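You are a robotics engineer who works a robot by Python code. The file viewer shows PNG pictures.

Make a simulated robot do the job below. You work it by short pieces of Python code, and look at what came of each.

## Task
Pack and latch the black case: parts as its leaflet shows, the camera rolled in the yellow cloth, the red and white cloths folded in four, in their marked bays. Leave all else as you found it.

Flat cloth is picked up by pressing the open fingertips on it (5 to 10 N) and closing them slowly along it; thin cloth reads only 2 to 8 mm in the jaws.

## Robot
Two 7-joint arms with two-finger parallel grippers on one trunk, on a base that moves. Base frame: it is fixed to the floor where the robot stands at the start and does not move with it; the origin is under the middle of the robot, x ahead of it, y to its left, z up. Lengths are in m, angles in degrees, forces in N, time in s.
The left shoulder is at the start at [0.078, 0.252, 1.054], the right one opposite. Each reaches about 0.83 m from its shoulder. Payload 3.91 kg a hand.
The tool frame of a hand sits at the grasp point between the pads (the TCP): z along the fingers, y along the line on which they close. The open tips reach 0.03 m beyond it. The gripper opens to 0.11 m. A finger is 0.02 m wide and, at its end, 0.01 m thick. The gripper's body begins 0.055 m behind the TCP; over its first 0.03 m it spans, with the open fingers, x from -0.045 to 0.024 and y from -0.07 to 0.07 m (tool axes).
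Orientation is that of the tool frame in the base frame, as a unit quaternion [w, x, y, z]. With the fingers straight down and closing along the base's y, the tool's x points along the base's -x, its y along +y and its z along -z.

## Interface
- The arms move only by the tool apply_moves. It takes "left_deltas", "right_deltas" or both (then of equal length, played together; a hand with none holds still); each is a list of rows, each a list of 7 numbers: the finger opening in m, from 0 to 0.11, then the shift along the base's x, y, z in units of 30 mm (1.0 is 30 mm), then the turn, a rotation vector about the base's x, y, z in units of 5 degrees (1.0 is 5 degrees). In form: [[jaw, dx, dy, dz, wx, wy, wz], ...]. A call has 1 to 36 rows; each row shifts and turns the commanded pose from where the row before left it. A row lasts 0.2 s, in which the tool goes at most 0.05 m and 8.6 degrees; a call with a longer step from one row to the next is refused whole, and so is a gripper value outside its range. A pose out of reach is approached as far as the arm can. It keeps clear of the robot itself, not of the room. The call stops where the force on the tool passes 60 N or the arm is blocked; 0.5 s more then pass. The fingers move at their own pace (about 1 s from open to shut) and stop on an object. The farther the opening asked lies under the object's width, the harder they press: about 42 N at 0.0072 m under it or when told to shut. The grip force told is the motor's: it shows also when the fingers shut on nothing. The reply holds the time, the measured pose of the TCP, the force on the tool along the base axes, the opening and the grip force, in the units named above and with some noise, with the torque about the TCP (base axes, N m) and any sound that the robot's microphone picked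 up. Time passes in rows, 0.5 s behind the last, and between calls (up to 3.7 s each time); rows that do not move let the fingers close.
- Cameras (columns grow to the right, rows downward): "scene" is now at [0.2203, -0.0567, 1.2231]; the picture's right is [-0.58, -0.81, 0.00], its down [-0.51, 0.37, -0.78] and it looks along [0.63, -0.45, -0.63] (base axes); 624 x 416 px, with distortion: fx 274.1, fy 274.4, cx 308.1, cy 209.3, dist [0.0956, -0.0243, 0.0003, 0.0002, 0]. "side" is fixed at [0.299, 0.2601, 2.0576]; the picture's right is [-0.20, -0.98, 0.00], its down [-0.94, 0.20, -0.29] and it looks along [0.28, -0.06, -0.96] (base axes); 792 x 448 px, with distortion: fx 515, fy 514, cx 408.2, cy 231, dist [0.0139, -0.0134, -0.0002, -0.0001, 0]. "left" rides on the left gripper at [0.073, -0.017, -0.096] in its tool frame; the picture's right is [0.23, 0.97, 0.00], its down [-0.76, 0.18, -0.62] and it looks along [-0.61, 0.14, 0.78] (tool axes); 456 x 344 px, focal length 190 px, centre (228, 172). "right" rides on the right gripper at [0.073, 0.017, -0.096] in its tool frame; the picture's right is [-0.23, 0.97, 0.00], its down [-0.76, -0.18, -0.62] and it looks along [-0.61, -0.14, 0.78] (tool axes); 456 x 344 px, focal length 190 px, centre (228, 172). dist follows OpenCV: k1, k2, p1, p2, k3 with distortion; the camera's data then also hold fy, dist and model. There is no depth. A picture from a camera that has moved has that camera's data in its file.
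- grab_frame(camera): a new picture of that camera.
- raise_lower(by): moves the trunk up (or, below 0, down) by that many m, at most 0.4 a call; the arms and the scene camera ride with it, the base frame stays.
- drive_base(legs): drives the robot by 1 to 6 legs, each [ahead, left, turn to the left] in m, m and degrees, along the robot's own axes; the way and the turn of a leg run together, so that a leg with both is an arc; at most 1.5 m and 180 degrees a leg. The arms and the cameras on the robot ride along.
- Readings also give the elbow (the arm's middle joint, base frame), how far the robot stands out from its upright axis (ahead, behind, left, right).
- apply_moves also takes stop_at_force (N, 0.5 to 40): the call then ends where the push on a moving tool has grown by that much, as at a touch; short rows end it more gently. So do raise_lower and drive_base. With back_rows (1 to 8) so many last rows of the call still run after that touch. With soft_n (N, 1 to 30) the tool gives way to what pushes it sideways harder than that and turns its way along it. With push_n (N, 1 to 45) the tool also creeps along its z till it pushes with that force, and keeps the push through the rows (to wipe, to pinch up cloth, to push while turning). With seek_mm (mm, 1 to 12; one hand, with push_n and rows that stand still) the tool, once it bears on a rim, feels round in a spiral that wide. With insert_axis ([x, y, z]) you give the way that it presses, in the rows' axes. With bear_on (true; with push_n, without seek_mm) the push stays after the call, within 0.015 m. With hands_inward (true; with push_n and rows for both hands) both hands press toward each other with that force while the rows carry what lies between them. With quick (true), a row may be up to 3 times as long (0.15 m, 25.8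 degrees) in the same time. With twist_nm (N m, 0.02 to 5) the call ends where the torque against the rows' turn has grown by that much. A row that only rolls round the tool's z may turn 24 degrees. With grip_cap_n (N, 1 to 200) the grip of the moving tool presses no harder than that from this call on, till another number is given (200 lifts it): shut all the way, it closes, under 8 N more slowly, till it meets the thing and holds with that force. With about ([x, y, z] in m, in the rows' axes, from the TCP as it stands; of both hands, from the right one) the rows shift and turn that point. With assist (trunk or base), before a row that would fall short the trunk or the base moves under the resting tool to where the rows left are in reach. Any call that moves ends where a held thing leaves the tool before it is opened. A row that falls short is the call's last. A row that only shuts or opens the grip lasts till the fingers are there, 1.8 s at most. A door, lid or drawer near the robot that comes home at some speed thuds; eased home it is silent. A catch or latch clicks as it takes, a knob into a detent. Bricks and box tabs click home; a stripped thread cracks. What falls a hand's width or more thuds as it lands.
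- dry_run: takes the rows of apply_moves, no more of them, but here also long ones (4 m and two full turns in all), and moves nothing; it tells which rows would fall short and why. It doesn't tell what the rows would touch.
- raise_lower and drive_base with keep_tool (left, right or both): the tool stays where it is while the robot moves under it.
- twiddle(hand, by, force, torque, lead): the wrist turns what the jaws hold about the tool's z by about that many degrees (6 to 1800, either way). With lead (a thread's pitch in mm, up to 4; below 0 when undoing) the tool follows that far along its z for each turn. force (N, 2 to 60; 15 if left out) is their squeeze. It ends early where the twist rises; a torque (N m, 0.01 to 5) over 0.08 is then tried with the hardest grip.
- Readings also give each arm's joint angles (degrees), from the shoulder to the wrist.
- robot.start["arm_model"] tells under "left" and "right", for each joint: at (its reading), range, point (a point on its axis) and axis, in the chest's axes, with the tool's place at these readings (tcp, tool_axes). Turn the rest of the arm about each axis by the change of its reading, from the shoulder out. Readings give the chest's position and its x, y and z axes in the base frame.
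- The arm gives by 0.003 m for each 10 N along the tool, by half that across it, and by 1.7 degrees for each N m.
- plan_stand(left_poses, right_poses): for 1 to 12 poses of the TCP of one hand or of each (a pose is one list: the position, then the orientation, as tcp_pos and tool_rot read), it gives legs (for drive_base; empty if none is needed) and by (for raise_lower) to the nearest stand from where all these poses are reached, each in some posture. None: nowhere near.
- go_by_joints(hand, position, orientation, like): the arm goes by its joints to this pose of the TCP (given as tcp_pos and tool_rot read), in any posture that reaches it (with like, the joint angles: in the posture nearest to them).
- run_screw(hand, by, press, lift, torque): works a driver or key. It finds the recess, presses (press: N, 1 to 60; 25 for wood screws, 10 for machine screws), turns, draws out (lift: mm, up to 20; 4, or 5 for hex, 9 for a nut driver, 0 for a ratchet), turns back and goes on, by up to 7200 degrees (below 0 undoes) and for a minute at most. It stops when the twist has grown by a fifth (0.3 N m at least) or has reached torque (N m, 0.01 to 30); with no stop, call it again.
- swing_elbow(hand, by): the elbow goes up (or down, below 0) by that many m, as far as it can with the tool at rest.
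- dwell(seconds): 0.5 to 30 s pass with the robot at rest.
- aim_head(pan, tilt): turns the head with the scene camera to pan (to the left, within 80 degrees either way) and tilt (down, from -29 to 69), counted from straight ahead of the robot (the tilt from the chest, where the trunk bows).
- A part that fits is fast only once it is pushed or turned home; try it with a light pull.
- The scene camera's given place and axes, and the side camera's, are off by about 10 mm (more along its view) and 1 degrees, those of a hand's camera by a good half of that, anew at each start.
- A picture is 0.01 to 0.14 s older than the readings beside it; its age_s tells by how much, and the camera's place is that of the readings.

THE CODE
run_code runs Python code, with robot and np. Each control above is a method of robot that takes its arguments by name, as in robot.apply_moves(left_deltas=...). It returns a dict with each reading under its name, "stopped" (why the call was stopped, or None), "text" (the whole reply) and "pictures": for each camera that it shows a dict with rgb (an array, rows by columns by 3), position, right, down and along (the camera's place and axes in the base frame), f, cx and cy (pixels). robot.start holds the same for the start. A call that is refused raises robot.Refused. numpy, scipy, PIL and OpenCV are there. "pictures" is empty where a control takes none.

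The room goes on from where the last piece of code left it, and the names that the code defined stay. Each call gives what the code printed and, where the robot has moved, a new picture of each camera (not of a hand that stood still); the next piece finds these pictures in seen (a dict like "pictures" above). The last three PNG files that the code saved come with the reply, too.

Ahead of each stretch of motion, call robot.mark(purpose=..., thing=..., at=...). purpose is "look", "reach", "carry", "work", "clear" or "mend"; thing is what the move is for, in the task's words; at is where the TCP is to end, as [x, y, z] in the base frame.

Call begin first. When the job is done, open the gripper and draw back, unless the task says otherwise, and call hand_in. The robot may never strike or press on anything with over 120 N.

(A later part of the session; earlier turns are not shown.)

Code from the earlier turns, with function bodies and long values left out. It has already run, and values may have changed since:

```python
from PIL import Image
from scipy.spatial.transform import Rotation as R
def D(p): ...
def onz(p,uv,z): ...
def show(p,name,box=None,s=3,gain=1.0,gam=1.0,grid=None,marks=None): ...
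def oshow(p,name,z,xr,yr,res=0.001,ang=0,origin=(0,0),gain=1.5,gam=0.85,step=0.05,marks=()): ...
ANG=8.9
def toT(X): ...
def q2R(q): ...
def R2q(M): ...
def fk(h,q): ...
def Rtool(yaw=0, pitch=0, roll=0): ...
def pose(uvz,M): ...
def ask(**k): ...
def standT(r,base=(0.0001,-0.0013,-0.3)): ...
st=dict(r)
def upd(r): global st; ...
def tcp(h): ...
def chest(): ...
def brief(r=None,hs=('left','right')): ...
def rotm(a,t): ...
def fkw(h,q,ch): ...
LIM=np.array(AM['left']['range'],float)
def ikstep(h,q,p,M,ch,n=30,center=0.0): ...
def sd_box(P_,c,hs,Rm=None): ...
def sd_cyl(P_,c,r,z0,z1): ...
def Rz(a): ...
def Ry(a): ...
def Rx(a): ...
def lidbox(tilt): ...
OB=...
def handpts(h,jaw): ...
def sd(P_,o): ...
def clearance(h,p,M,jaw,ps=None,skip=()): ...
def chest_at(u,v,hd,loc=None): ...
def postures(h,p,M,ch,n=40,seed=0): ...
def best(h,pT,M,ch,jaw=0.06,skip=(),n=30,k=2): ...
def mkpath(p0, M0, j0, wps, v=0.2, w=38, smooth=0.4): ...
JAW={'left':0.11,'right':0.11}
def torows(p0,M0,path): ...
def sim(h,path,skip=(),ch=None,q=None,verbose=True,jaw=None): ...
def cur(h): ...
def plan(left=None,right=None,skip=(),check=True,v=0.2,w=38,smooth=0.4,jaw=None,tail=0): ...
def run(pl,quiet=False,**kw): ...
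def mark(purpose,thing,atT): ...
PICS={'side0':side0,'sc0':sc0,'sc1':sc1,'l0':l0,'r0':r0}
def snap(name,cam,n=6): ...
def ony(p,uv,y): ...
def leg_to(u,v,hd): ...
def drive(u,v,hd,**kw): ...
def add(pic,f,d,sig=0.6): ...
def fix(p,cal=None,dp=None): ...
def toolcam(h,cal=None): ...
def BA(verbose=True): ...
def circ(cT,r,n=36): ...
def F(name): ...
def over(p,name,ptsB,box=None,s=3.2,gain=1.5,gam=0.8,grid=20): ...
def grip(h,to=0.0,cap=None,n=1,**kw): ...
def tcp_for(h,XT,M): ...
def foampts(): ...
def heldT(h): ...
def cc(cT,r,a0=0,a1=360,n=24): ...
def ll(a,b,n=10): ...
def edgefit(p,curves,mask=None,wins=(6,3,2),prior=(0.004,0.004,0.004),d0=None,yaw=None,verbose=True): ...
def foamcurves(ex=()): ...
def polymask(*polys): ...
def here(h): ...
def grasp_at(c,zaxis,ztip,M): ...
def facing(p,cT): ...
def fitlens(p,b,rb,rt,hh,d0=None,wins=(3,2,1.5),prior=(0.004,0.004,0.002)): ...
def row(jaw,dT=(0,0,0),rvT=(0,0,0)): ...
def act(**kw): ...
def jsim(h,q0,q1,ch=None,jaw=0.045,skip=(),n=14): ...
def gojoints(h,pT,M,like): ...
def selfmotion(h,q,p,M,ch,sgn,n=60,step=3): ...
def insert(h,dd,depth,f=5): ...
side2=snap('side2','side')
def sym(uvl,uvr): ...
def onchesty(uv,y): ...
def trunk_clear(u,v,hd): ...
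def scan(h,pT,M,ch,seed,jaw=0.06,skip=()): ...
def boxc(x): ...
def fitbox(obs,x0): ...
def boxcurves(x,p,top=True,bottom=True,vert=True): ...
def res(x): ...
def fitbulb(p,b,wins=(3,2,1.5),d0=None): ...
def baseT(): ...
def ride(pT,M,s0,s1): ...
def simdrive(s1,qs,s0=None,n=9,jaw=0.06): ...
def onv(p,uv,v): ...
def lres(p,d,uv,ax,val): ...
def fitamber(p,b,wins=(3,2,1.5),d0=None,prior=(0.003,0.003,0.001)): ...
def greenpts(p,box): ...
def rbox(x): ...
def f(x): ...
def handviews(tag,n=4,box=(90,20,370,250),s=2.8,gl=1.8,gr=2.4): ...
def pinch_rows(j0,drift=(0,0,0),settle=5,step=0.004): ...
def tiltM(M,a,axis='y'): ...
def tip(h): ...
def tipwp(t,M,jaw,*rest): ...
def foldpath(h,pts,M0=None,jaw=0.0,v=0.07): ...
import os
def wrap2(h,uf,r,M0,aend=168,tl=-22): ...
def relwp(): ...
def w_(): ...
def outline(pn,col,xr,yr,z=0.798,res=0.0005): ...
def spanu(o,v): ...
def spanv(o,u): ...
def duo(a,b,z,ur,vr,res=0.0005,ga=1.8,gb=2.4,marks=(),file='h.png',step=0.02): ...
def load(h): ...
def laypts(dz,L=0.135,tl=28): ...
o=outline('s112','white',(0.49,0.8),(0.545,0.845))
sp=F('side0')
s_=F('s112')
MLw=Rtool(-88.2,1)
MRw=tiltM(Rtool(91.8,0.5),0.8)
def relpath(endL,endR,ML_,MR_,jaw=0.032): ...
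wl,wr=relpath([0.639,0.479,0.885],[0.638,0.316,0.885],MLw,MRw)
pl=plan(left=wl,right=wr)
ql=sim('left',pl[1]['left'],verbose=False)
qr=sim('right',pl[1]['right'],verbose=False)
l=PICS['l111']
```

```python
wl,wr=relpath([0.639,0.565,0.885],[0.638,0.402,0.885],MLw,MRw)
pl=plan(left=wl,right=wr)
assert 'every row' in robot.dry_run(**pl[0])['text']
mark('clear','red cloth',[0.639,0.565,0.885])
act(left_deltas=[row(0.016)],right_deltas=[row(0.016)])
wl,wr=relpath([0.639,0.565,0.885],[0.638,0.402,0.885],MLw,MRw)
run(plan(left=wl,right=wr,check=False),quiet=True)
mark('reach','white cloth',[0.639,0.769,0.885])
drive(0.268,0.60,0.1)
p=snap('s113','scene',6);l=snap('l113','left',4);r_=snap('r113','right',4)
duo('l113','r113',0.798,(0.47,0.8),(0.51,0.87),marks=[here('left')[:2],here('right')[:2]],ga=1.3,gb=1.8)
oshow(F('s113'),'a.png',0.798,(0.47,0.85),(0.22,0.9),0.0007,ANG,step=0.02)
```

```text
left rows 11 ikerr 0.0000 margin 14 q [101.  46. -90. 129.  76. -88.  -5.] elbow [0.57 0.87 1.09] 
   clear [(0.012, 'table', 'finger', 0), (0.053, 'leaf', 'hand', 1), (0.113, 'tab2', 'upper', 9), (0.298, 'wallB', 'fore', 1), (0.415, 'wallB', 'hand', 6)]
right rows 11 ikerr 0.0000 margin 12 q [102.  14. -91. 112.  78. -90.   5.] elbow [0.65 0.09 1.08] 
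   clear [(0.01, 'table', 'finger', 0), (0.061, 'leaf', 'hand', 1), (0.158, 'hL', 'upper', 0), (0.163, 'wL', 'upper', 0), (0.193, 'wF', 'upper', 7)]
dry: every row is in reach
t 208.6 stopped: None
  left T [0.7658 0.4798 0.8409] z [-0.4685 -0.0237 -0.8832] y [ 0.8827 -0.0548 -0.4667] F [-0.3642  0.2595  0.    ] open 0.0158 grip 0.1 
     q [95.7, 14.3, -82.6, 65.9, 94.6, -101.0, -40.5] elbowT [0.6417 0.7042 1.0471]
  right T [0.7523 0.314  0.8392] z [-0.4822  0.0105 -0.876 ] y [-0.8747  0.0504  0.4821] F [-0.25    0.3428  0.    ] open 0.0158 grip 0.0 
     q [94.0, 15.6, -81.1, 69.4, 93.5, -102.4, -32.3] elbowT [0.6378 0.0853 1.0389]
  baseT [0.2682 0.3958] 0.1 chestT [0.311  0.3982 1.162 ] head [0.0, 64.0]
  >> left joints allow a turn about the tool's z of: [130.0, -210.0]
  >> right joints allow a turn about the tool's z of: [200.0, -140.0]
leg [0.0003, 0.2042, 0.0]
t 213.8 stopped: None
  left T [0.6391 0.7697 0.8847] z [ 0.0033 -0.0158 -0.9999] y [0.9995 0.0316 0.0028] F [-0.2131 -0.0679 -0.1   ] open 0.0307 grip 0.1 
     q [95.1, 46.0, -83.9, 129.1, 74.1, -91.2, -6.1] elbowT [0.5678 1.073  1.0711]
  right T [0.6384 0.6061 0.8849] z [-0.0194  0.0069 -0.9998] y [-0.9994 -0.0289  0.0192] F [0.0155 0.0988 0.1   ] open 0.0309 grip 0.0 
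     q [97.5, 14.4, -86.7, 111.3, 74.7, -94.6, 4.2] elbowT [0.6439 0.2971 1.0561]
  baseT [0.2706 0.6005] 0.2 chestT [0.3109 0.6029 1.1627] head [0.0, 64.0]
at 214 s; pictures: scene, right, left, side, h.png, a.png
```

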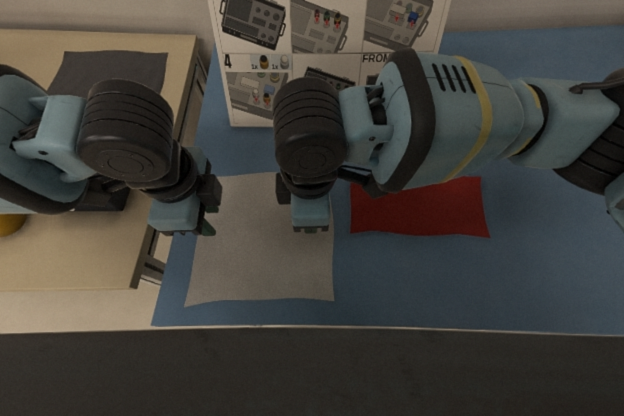

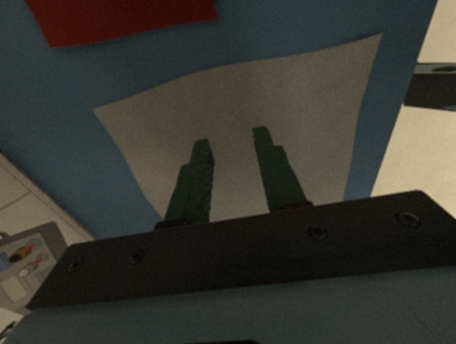

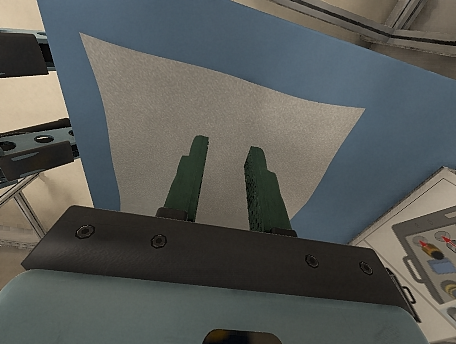

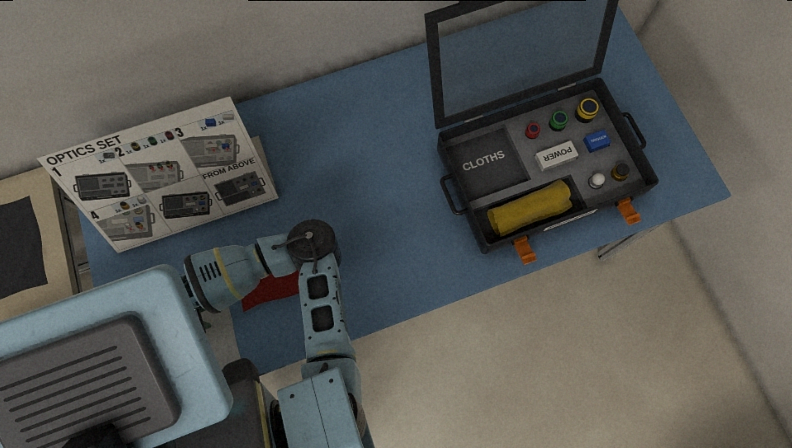

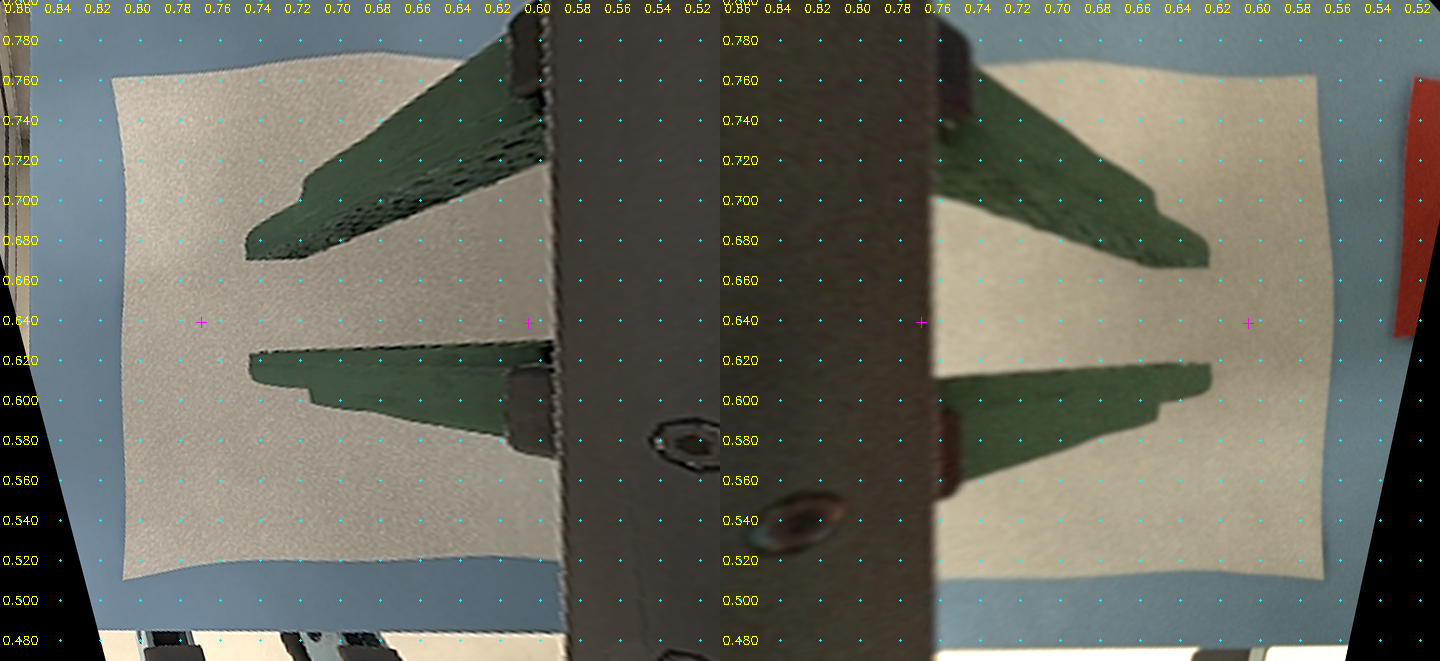

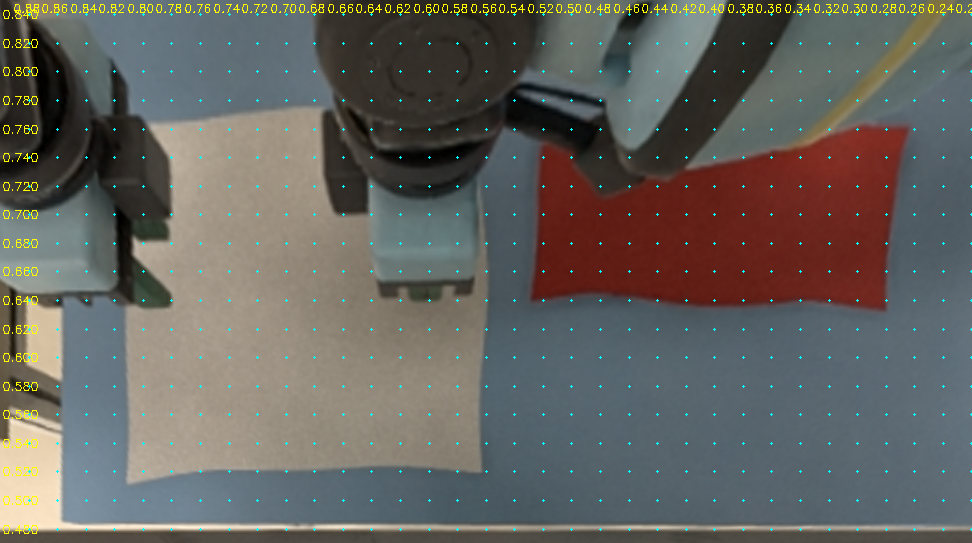

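```python
def du_(h):
    f=toT(st[h+'_ft_force']);t=toT(st[h+'_ft_torque']);return np.array([(-0.03*f[0]-t[1])/f[2],(t[0]-0.03*f[1])/f[2]]),f
aL=np.array([0.639,0.7695,0.835]);aR=np.array([0.637,0.606,0.834])
mark('reach','white cloth',aL)
run(plan(left=[(aL,MLw,0.032,0.08)],right=[(aR,MRw,0.032,0.08)],check=False),quiet=True)
mark('work','white cloth',aL-[0,0,0.005])
act(left_deltas=[row(0.032)]*4,right_deltas=[row(0.032)]*4,push_n=8)
load('left');load('right')
ok=all(abs(du_(h)[0][0])<0.012 and du_(h)[1][2]>4 for h in('left','right'))
if ok:
    act(left_deltas=pinch_rows(0.032,settle=1),right_deltas=pinch_rows(0.032,settle=1),push_n=8,grip_cap_n=25)
handviews('114',box=(40,0,416,250),s=2.2,gl=1.3,gr=1.8)
```

```text
t 216.3 stopped: None
  left T [0.6388 0.7703 0.8303] z [ 0.0019 -0.0143 -0.9999] y [0.9995 0.0316 0.0015] F [-0.4381  1.0808 10.8   ] open 0.0307 grip 0.1 
     q [89.4, 45.2, -87.4, 125.3, 66.3, -86.8, -8.0] elbowT [0.5594 1.0703 1.045 ]
  right T [0.6374 0.6063 0.8294] z [-0.0149  0.0109 -0.9998] y [-0.9996 -0.0261  0.0146] F [ 0.2988 -1.9699 10.5   ] open 0.0309 grip 0.0 
     q [92.5, 14.6, -90.9, 108.3, 68.0, -90.0, 2.2] elbowT [0.6335 0.2967 1.0278]
  baseT [0.2705 0.6008] 0.2 chestT [0.3101 0.6029 1.1628] head [0.0, 64.0]
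  >> left joints allow a turn about the tool's z of: [170.0, -200.0]
  >> right joints allow a turn about the tool's z of: [180.0, -180.0]
left F [-0.44  1.08 10.8 ] contact at du -0.0064 dv 0.0085
right F [ 0.3  -1.97 10.5 ] contact at du -0.0088 dv 0.0040
t 219.9 stopped: None
  left T [0.6392 0.7696 0.8302] z [ 0.0044 -0.0201 -0.9998] y [0.9994 0.0332 0.0038] F [ 1.1142 -1.2879  9.2   ] open 0.0018 grip 25.7 
     q [89.2, 45.3, -87.2, 125.4, 66.1, -86.6, -8.0] elbowT [0.5594 1.0703 1.044 ]
  right T [0.6367 0.6072 0.8297] z [-0.0132  0.015  -0.9998] y [-0.9995 -0.0289  0.0128] F [0.4297 1.451  6.9   ] open 0.0019 grip 21.5 
     q [92.4, 14.7, -90.8, 108.6, 67.8, -89.9, 2.2] elbowT [0.6335 0.2956 1.0269]
  baseT [0.2706 0.6008] 0.2 chestT [0.3104 0.603  1.1626] head [0.0, 64.0]
  >> left joints allow a turn about the tool's z of: [170.0, -200.0]
  >> right joints allow a turn about the tool's z of: [180.0, -180.0]
at 220 s; pictures: scene, right, left, side, h.png
```

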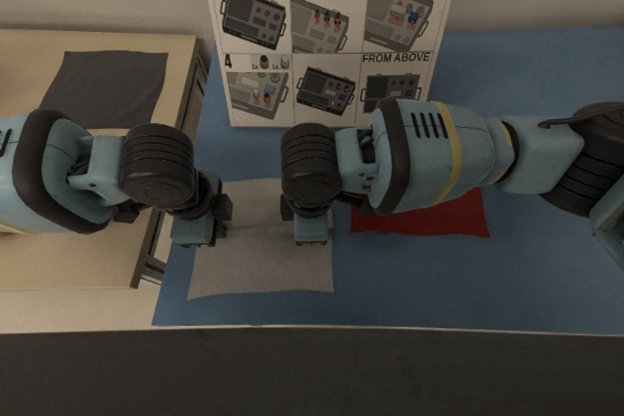

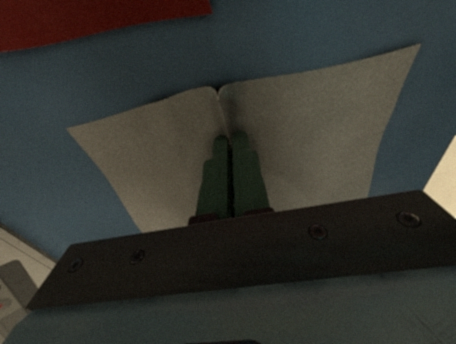

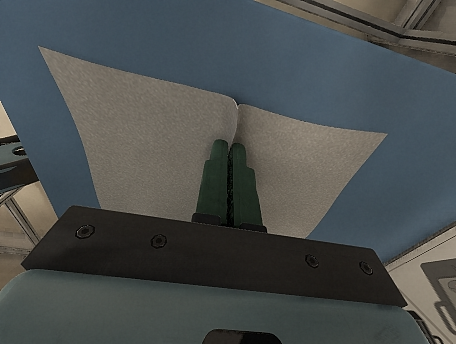

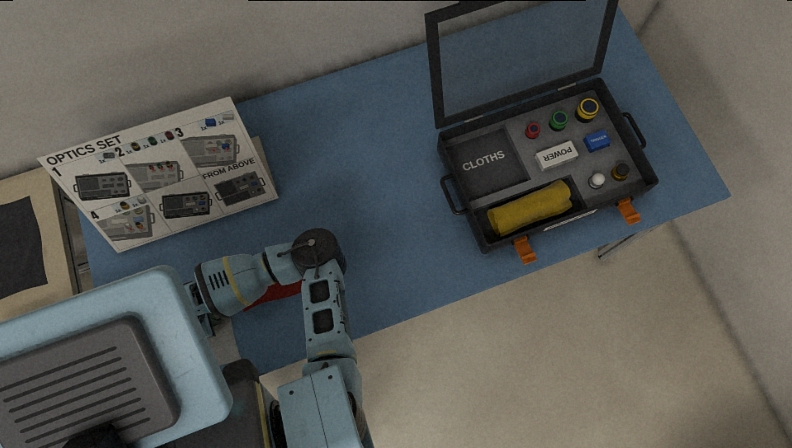

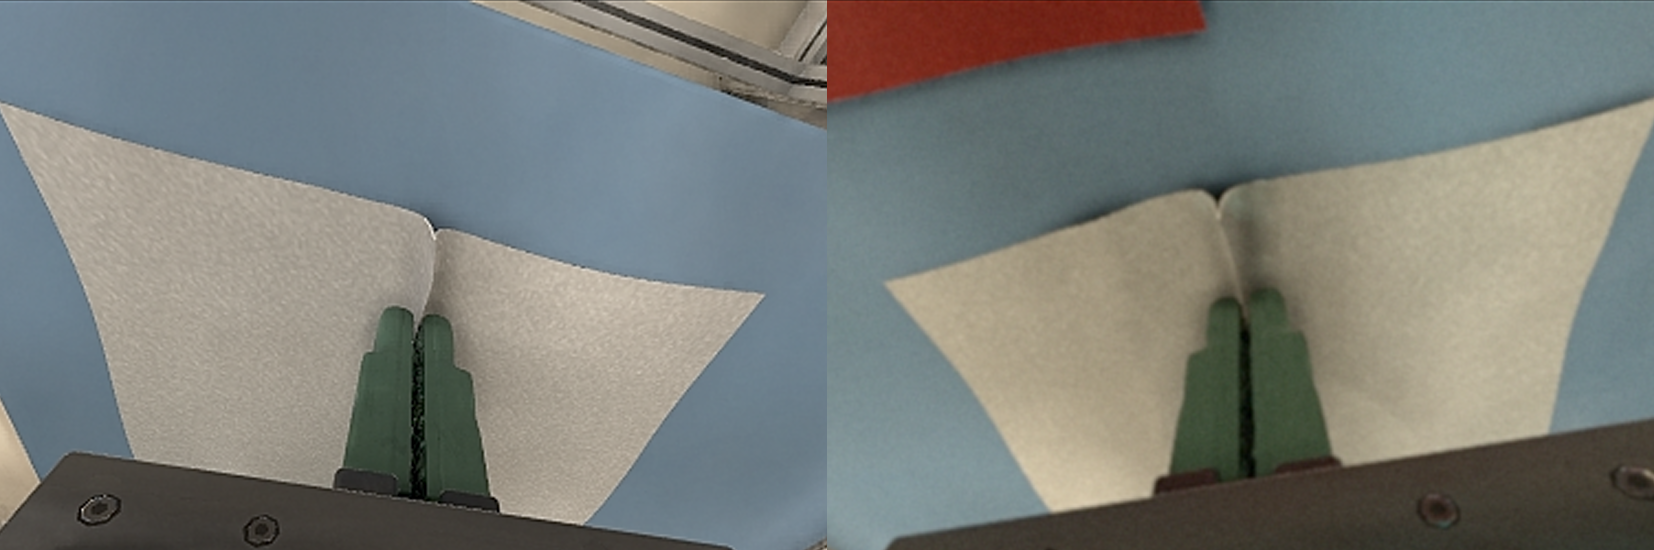

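```python
JAW['left']=JAW['right']=0.0
def liftlay(h,M):
    t0=tip(h);top=t0+[-0.018,0,0.117]
    w=[tipwp(t0+[0,0,0.03],M,0.0,0.06),tipwp(top,M,0.0,0.09),(None,None,None,0.1,0.45)]
    for du,dv,dz,a in laypts(0.103):w.append(tipwp(top+[du,dv,dz],tiltM(M,a),0.0,0.075))
    return w
wl,wr=liftlay('left',MLw),liftlay('right',MRw)
pl=plan(left=wl,right=wr,skip=('table',))
```

```text
left rows 25 ikerr 0.0000 margin 10 q [100.  25. -91.  71. 101. -98. -42.] elbow [0.63 0.97 1.07] 
   clear [(0.024, 'tab2', 'hand', 0), (0.052, 'leaf', 'hand', 24), (0.302, 'wallB', 'fore', 24), (0.429, 'wallB', 'hand', 16), (0.757, 'hL', 'hand', 0)]
right rows 25 ikerr 0.0000 margin 17 q [100.  -1. -91.  49. 101. -98. -41.] elbow [0.65 0.39 1.07] 
   clear [(0.053, 'leaf', 'hand', 24), (0.242, 'tab2', 'hand', 20), (0.303, 'wallB', 'fore', 24), (0.31, 'hL', 'upper', 0), (0.333, 'wL', 'upper', 0)]
dry: every row is in reach
at 220 s; pictures: scene, side
```

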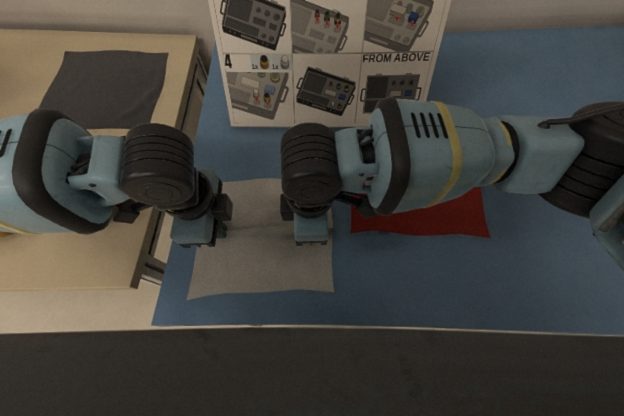

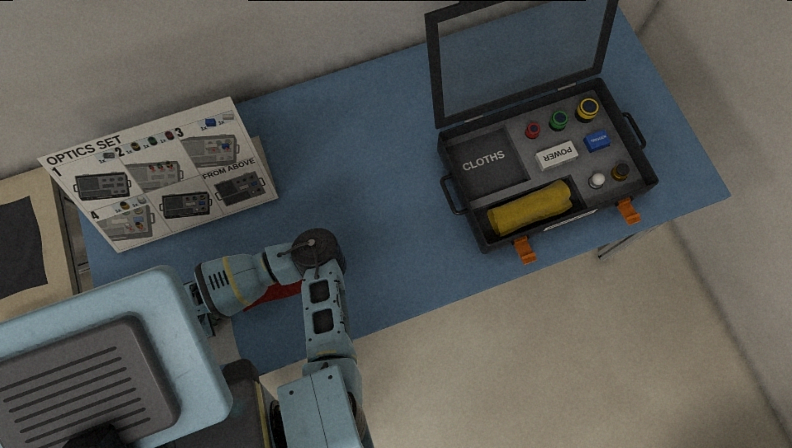

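```python
def liftlay(h,M):
    t0=tip(h);top=t0+[-0.018,0,0.120]
    w=[tipwp(t0+[0,0,0.03],M,0.0,0.06),tipwp(top,M,0.0,0.09),(None,None,None,0.1,0.45)]
    for du,dv,dz,a in laypts(0.103):w.append(tipwp(top+[du,dv,dz],tiltM(M,a),0.0,0.075))
    return w
wl,wr=liftlay('left',MLw),liftlay('right',MRw)
mark('work','white cloth',wl[-1][0])
run(plan(left=wl,right=wr,check=False))
p=snap('s115','scene',6)
oshow(F('s115'),'a.png',0.799,(0.58,0.85),(0.22,0.86),0.0005,ANG,step=0.02)
handviews('115',box=(40,0,416,250),s=2.2,gl=1.3,gr=1.8)
```

```text
t 225.4 stopped: None
  left T [0.7696 0.7697 0.8403] z [-0.4719 -0.0147 -0.8815] y [ 0.8809  0.0336 -0.4722] F [-0.3523 -0.957   0.    ] open 0.0018 grip 26.6 
     q [95.0, 25.1, -81.5, 71.0, 93.7, -102.9, -41.2] elbowT [0.6256 0.9699 1.049 ]
  right T [0.7676 0.6075 0.84  ] z [-0.479   0.0019 -0.8778] y [-0.8775 -0.0278  0.4787] F [-0.3762  1.476   0.2   ] open 0.0019 grip 21.7 
     q [96.8, -1.3, -83.5, 49.6, 93.9, -101.3, -39.7] elbowT [0.6448 0.389  1.052 ]
  baseT [0.2705 0.6008] 0.2 chestT [0.3109 0.6034 1.1618] head [0.0, 64.0]
  >> left joints allow a turn about the tool's z of: [130.0, -210.0]
  >> right joints allow a turn about the tool's z of: [210.0, -130.0]
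at 225 s; pictures: scene, right, left, side, a.png, h.png
```

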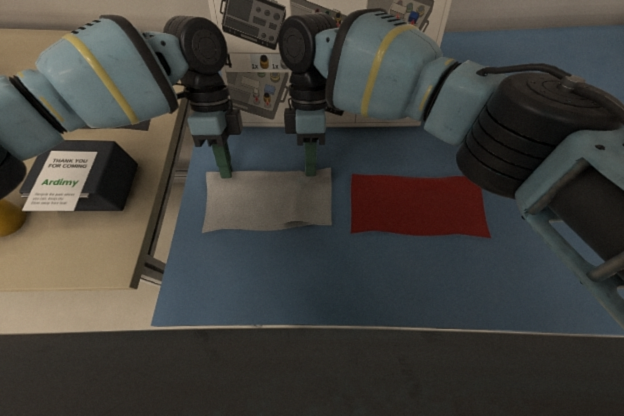

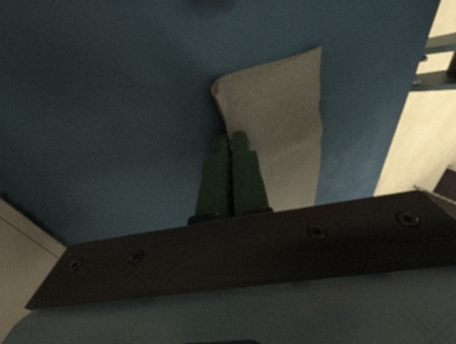

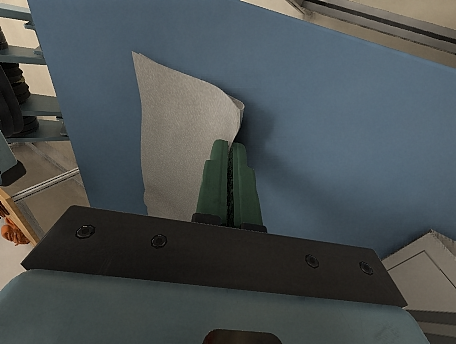

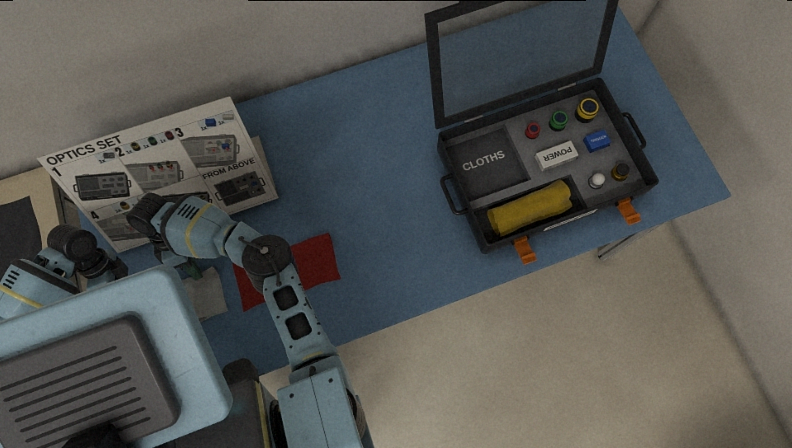

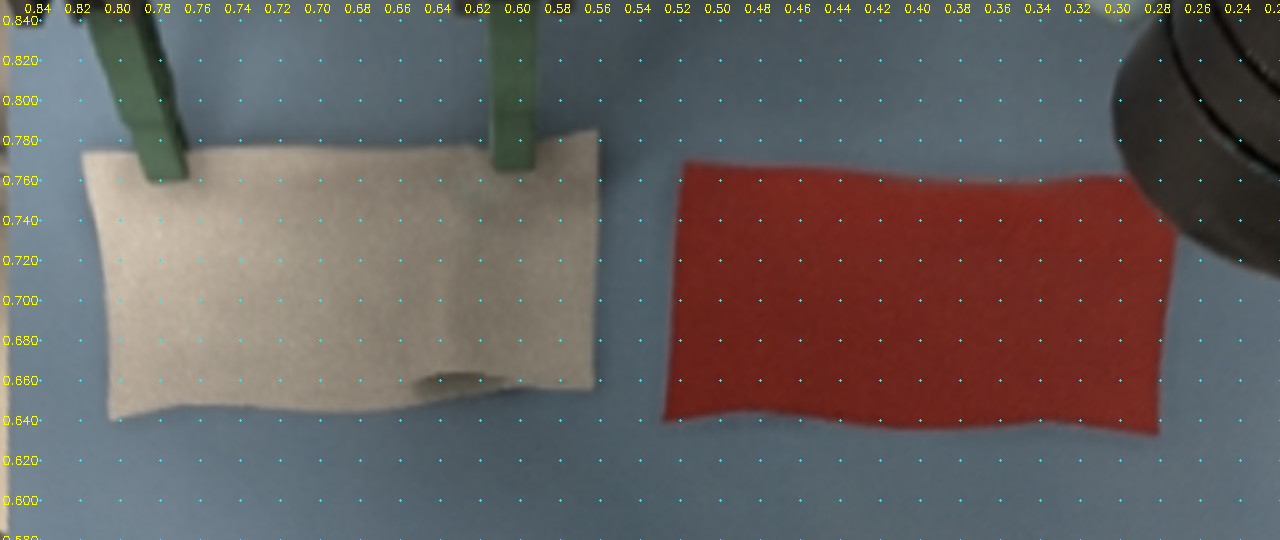

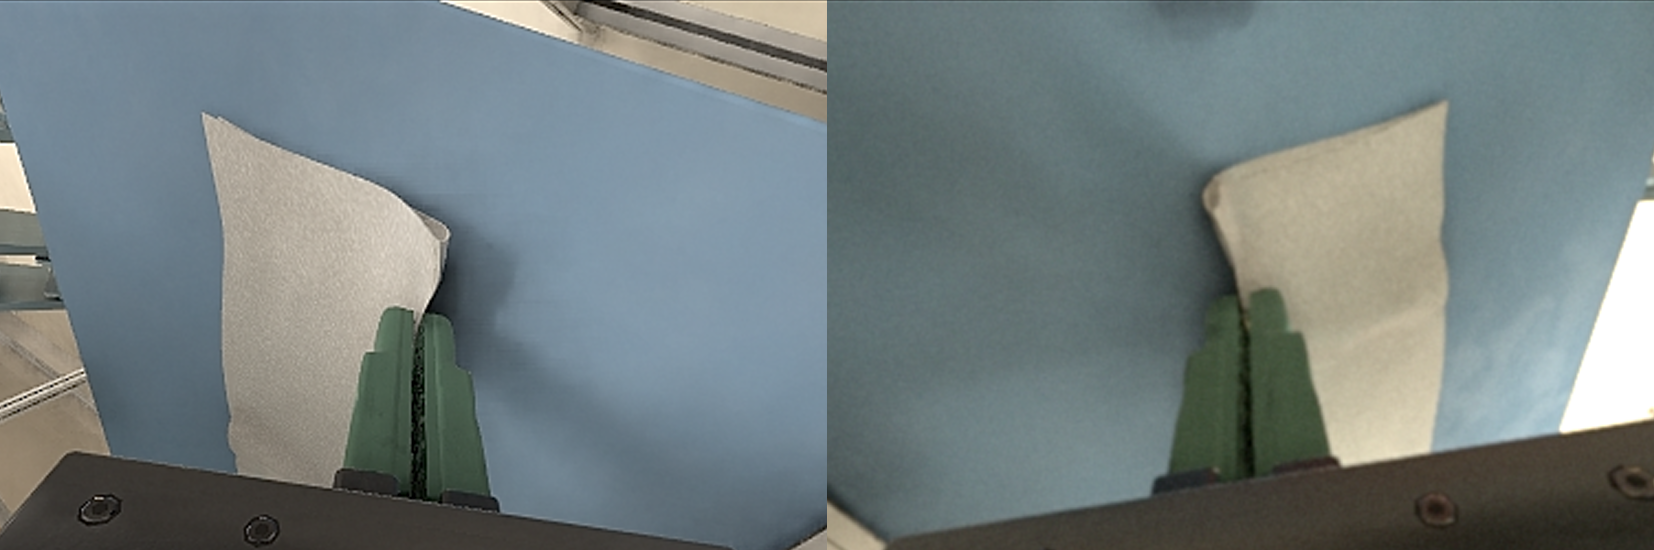

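```python
ML2=Rtool(1.8,0);MR2=Rtool(-2.5,0)
cW=np.array([0.711,0.686,0.88]);cR=np.array([0.696,0.401,0.88])
def rel2():
    out=[]
    for h,e,M in(('left',cW,ML2),('right',cR,MR2)):
        t=tip(h);M0=cur(h)[1];Mm=R.from_matrix([M0,M]).mean([0.8,0.2]).as_matrix()
        out.append([tipwp(t+[0.016,0,0.014],M0,0.022,0.06),(here(h)+[0.0,-0.02,0.05],Mm,0.03,0.12),(np.array(e),M,0.04,0.16)])
    return out
JAW['left']=JAW['right']=0.016
wl,wr=rel2()
pl=plan(left=wl,right=wr)
for h in('left','right'):print(np.round(LIM.T))
```

```text
left rows 17 ikerr 0.0000 margin 12 q [103.  28. -91. 108.  78. -87.  82.] elbow [0.63 0.98 1.09] 
   clear [(0.011, 'table', 'finger', 0), (0.027, 'tab2', 'hand', 0), (0.05, 'leaf', 'hand', 1), (0.098, 'tab2', 'fore', 7), (0.159, 'leaf', 'finger', 13)]
right rows 17 ikerr 0.0000 margin 13 q [102.  48. -89. 118.  78. -86.  73.] elbow [0.57 0.12 1.1 ] 
   clear [(0.011, 'table', 'finger', 0), (0.051, 'leaf', 'hand', 1), (0.179, 'leaf', 'finger', 14), (0.226, 'wF', 'upper', 16), (0.226, 'wL', 'upper', 16)]
dry: every row is in reach
[[ -66.  -23. -147.    2. -164. -115. -172.]
 [ 170.  147.  147.  144.  164.  115.  172.]]
[[ -66.  -23. -147.    2. -164. -115. -172.]
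 [ 170.  147.  147.  144.  164.  115.  172.]]
at 225 s; pictures: scene, side
```

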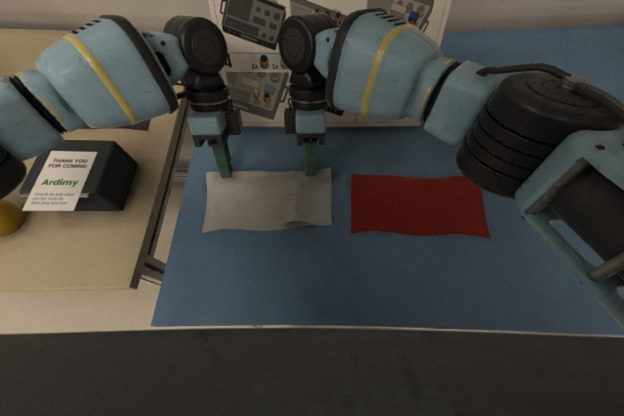

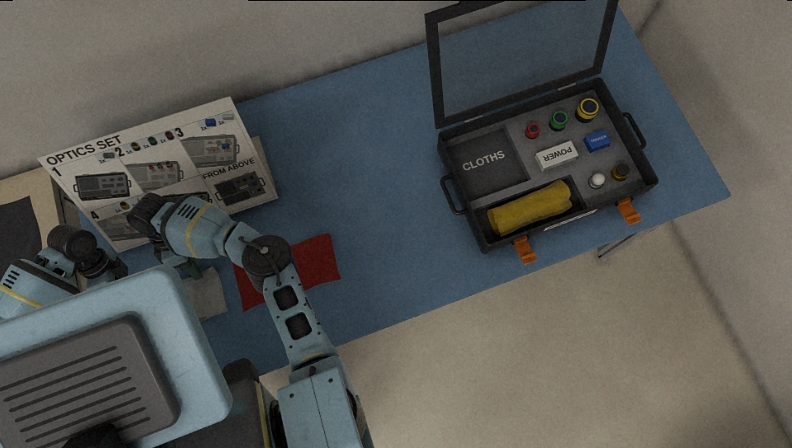

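```python
ML2=Rtool(1.8,0.6);MR2=Rtool(-2.5,0.1)
mark('clear','white cloth',here('left'))
act(left_deltas=[row(0.016)],right_deltas=[row(0.016)])
wl,wr=rel2()
mark('reach','red and white cloths',cR)
run(plan(left=wl,right=wr,check=False,w=50))
p=snap('s116','scene',6);l=snap('l116','left',4);r_=snap('r116','right',4)
oshow(F('l116'),'t1.png',0.799,(0.60,0.82),(0.53,0.85),0.0004,ANG,step=0.02,gain=1.3,marks=[here('left')[:2]])
oshow(F('r116'),'t2.png',0.799,(0.60,0.82),(0.24,0.56),0.0004,ANG,step=0.02,gain=2.2,marks=[here('right')[:2]])
def side2(file='h.png'):
    A,B=Image.open('t1.png'),Image.open('t2.png');im=Image.new('RGB',(A.width+B.width,max(A.height,B.height)));im.paste(A,(0,0));im.paste(B,(A.width,0));im.save(file);os.remove('t1.png');os.remove('t2.png')
side2()
```

```text
t 226.1 stopped: None
  left T [0.7702 0.7701 0.8401] z [-0.4719 -0.0147 -0.8815] y [ 0.8809  0.0336 -0.4722] F [-0.3797  0.1607  0.2   ] open 0.0158 grip 0.0 
     q [95.0, 25.1, -81.5, 70.9, 93.7, -102.9, -41.2] elbowT [0.6256 0.9699 1.049 ]
  right T [0.7677 0.6069 0.8397] z [-0.479   0.0019 -0.8778] y [-0.8775 -0.0278  0.4787] F [-0.4785  0.1762  0.2   ] open 0.0158 grip 0.1 
     q [96.8, -1.2, -83.5, 49.8, 93.9, -101.3, -39.7] elbowT [0.6459 0.3876 1.052 ]
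  baseT [0.2705 0.6008] 0.2 chestT [0.3111 0.6033 1.1618] head [0.0, 64.0]
  >> left joints allow a turn about the tool's z of: [130.0, -210.0]
  >> right joints allow a turn about the tool's z of: [210.0, -130.0]
Traceback (most recent call last):
  File "code123", line 6, in <module>
    run(plan(left=wl,right=wr,check=False,w=50))
    ~~~^^^^^^^^^^^^^^^^^^^^^^^^^^^^^^^^^^^^^^^^^
  File "code13", line 54, in run
    r=upd(robot.apply_moves(**{k:v[a:a+sz] for k,v in out.items()},**kw))
          ~~~~~~~~~~~~~~~~~^^^^^^^^^^^^^^^^^^^^^^^^^^^^^^^^^^^^^^^^^^^^^
Refused: row 5 steps farther than a row can; nothing moved
at 226 s; pictures: scene, right, left, side
```

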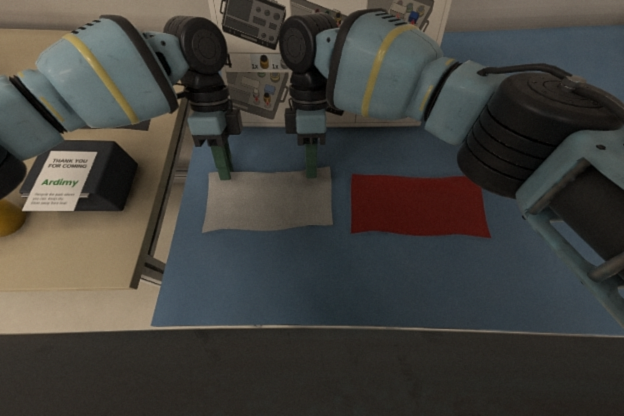

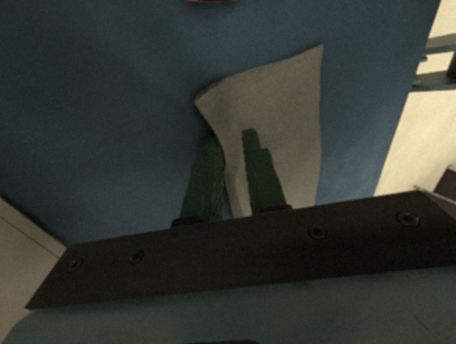

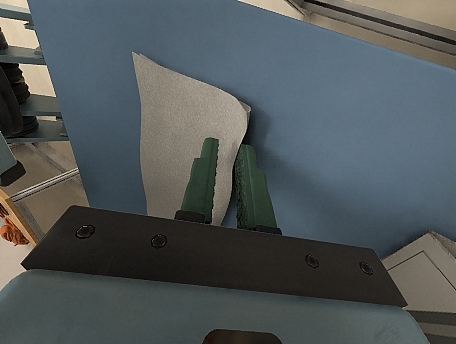

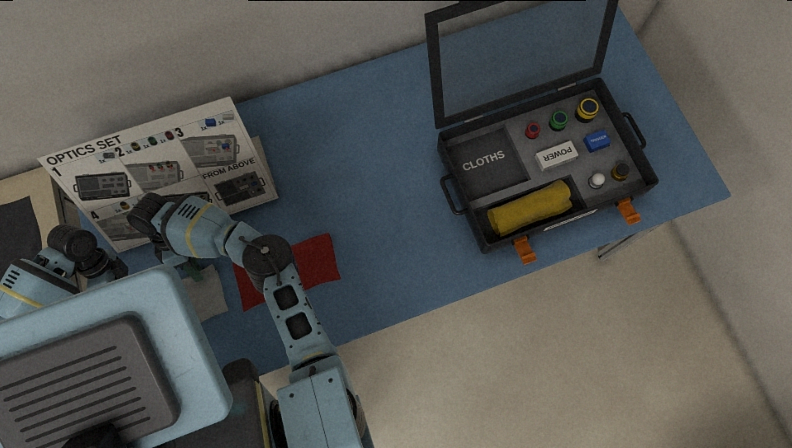

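```python
wl,wr=rel2()
mark('reach','red and white cloths',cR)
run(plan(left=wl,right=wr,check=False))
p=snap('s116','scene',6);l=snap('l116','left',4);r_=snap('r116','right',4)
oshow(F('l116'),'t1.png',0.799,(0.60,0.82),(0.53,0.85),0.0004,ANG,step=0.02,gain=1.3,marks=[here('left')[:2]])
oshow(F('r116'),'t2.png',0.799,(0.60,0.82),(0.24,0.56),0.0004,ANG,step=0.02,gain=2.2,marks=[here('right')[:2]])
def side2(file='h.png'):
    A,B=Image.open('t1.png'),Image.open('t2.png');im=Image.new('RGB',(A.width+B.width,max(A.height,B.height)));im.paste(A,(0,0));im.paste(B,(A.width,0));im.save(file);os.remove('t1.png');os.remove('t2.png')
side2()
```

```text
t 229.9 stopped: None
  left T [0.7117 0.6859 0.8801] z [ 0.0097 -0.0046 -0.9999] y [-0.0269  0.9996 -0.0049] F [0.0155 0.0988 0.    ] open 0.0387 grip 0.1 
     q [97.7, 27.6, -83.9, 108.2, 74.0, -92.3, 80.9] elbowT [0.6244 0.9832 1.0638]
  right T [0.6961 0.4003 0.8802] z [ 0.0044  0.0036 -1.    ] y [0.0392 0.9992 0.0038] F [0.1143 0.0833 0.2   ] open 0.0402 grip 0.0 
     q [96.7, 48.4, -83.2, 118.7, 75.8, -89.3, 71.9] elbowT [0.5606 0.1218 1.08  ]
  baseT [0.2705 0.6008] 0.2 chestT [0.3111 0.6033 1.162 ] head [0.0, 64.0]
  >> left joints allow a turn about the tool's z of: [250.0, -100.0]
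  >> right joints allow a turn about the tool's z of: [100.0, -240.0]
at 230 s; pictures: scene, right, left, side, h.png
```

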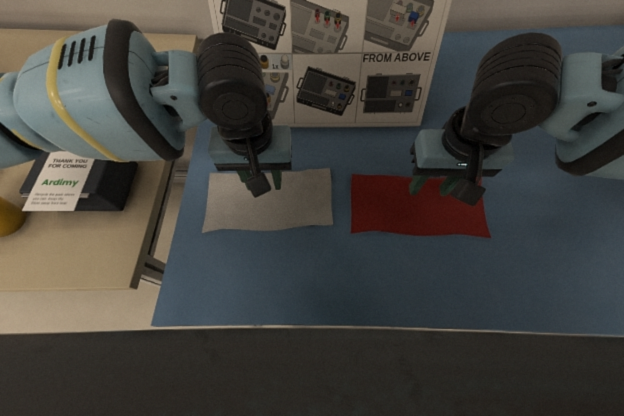

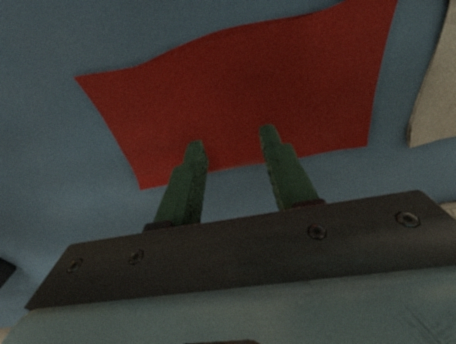

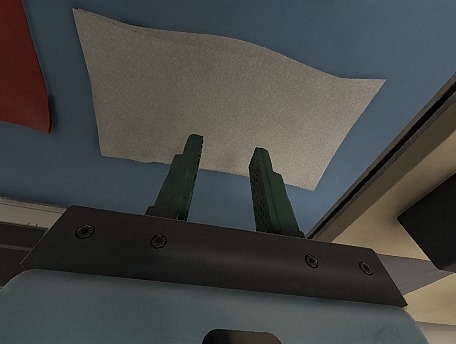

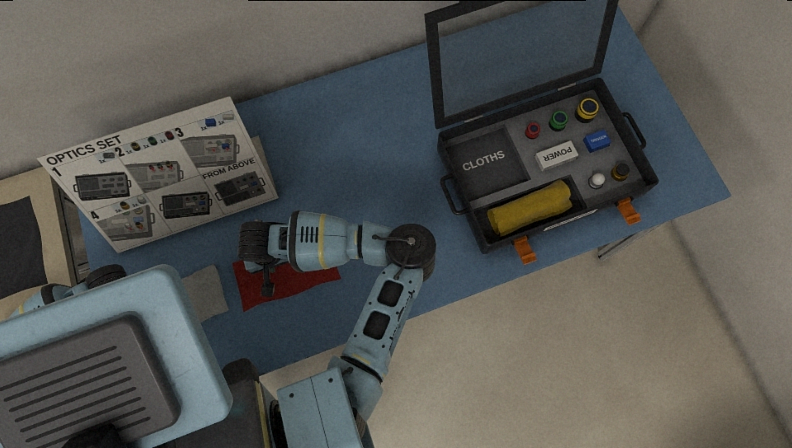

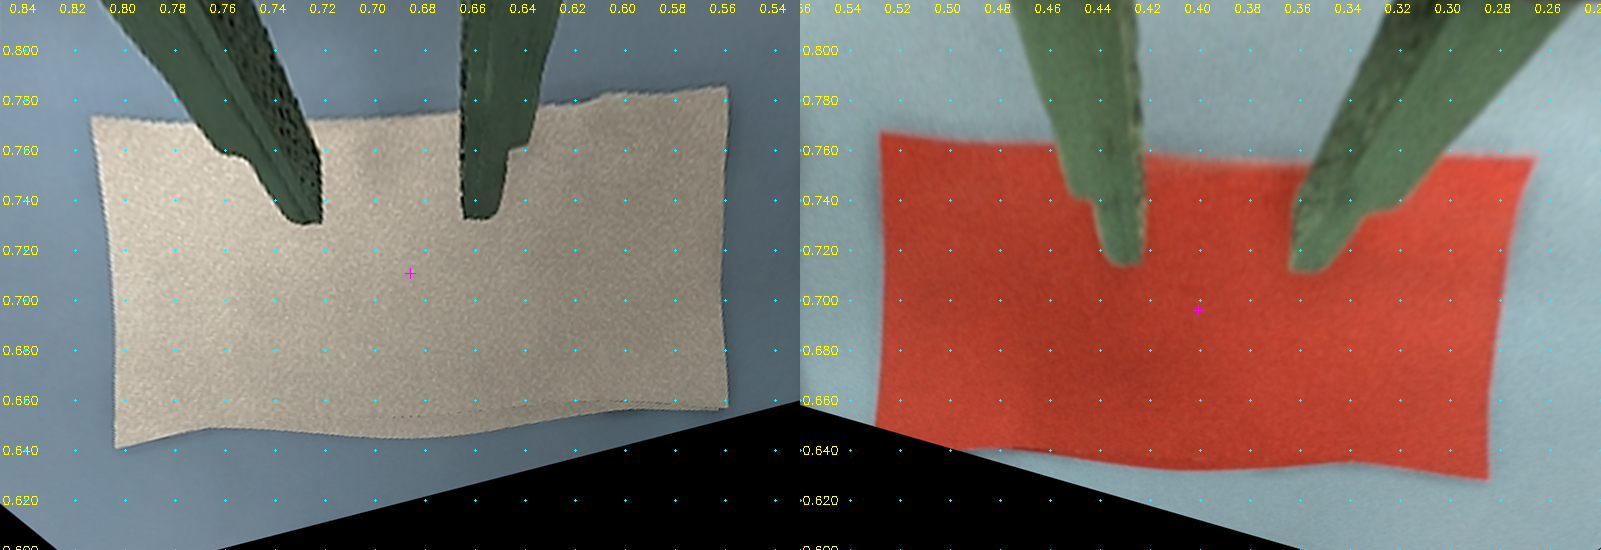

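```python
ML2=Rtool(2.8,0.6)
aL=np.array([0.7115,0.6838,0.8365]);aR=np.array([0.695,0.4025,0.8355])
mark('reach','red and white cloths',aR)
run(plan(left=[(aL,ML2,0.039,0.08)],right=[(aR,MR2,0.039,0.08)],check=False),quiet=True)
for h in('left','right'):print(h,np.round(toT(st[h+'_ft_force']),2),np.round(toT(st[h+'_ft_torque']),3))
mark('work','red and white cloths',aR-[0,0,0.005])
act(left_deltas=[row(0.039)]*4,right_deltas=[row(0.039)]*4,push_n=8)
load('left');load('right')
```

```text
left [-0.36 -0.35 -0.2 ] [ 0.042 -0.057  0.   ]
right [-0.1   0.02 -0.4 ] [ 0.007 -0.021  0.02 ]
t 232.6 stopped: None
  left T [0.7119 0.6841 0.8305] z [ 0.0118 -0.0047 -0.9999] y [-0.045   0.999  -0.0052] F [-0.1202  0.5249  9.5   ] open 0.0387 grip 0.1 
     q [92.9, 26.7, -86.4, 104.7, 68.6, -88.3, 80.2] elbowT [0.6166 0.9784 1.038 ]
  right T [0.6958 0.4029 0.8288] z [ 0.0028  0.0078 -1.    ] y [0.0392 0.9992 0.0079] F [-0.1297 -0.1821 11.4   ] open 0.0376 grip 1.3 
     q [91.2, 47.1, -85.5, 115.2, 69.7, -84.6, 70.7] elbowT [0.5576 0.1284 1.055 ]
  baseT [0.2705 0.6008] 0.2 chestT [0.3099 0.6036 1.1622] head [0.0, 64.0]
  >> left joints allow a turn about the tool's z of: [250.0, -110.0]
  >> right joints allow a turn about the tool's z of: [120.0, -250.0]
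left F [-0.12  0.52  9.5 ] contact at du -0.0050 dv 0.0045
right F [-0.13 -0.18 11.4 ] contact at du -0.0071 dv 0.0043
at 233 s; pictures: scene, right, left, side
```

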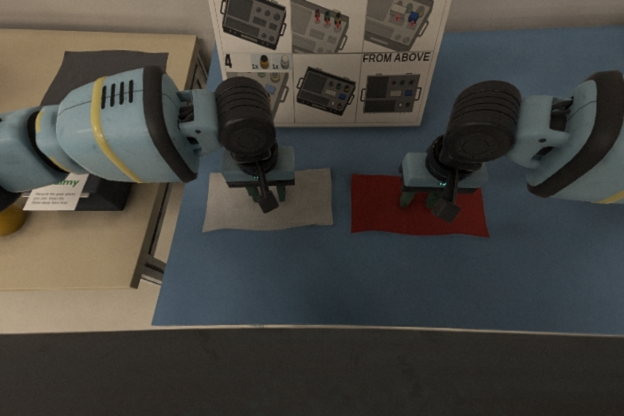

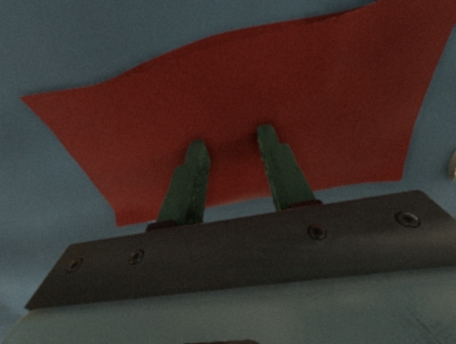

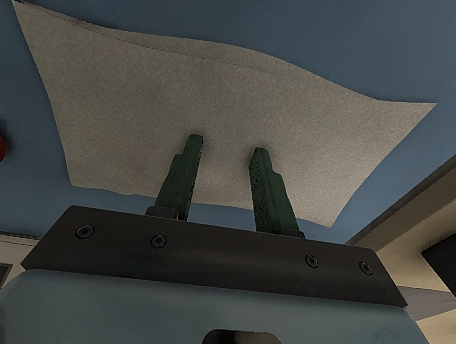

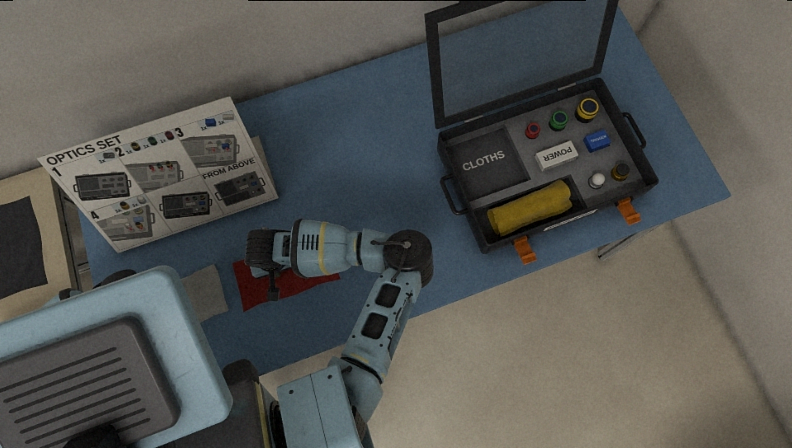

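```python
act(left_deltas=pinch_rows(0.039,settle=1),right_deltas=pinch_rows(0.039,settle=1),push_n=8,grip_cap_n=25)
handviews('117',box=(0,0,456,250),s=2.0,gl=1.4,gr=2.2)
```

```text
t 236.6 stopped: None
  left T [0.7124 0.6838 0.8305] z [ 0.0117 -0.0067 -0.9999] y [-0.0449  0.999  -0.0072] F [-0.6821  0.8153  6.9   ] open 0.0019 grip 25.1 
     q [92.8, 26.7, -86.2, 104.6, 68.6, -88.3, 80.1] elbowT [0.6167 0.9784 1.0372]
  right T [0.696  0.4035 0.829 ] z [ 0.0049  0.0096 -0.9999] y [0.0352 0.9993 0.0097] F [-0.006   0.6082  8.2   ] open 0.0018 grip 25.7 
     q [91.1, 47.0, -85.4, 115.3, 69.6, -84.7, 70.4] elbowT [0.5576 0.1284 1.055 ]
  baseT [0.2705 0.6008] 0.2 chestT [0.3102 0.6037 1.162 ] head [0.0, 64.0]
  >> left joints allow a turn about the tool's z of: [250.0, -110.0]
  >> right joints allow a turn about the tool's z of: [120.0, -250.0]
at 237 s; pictures: scene, right, left, side, h.png
```

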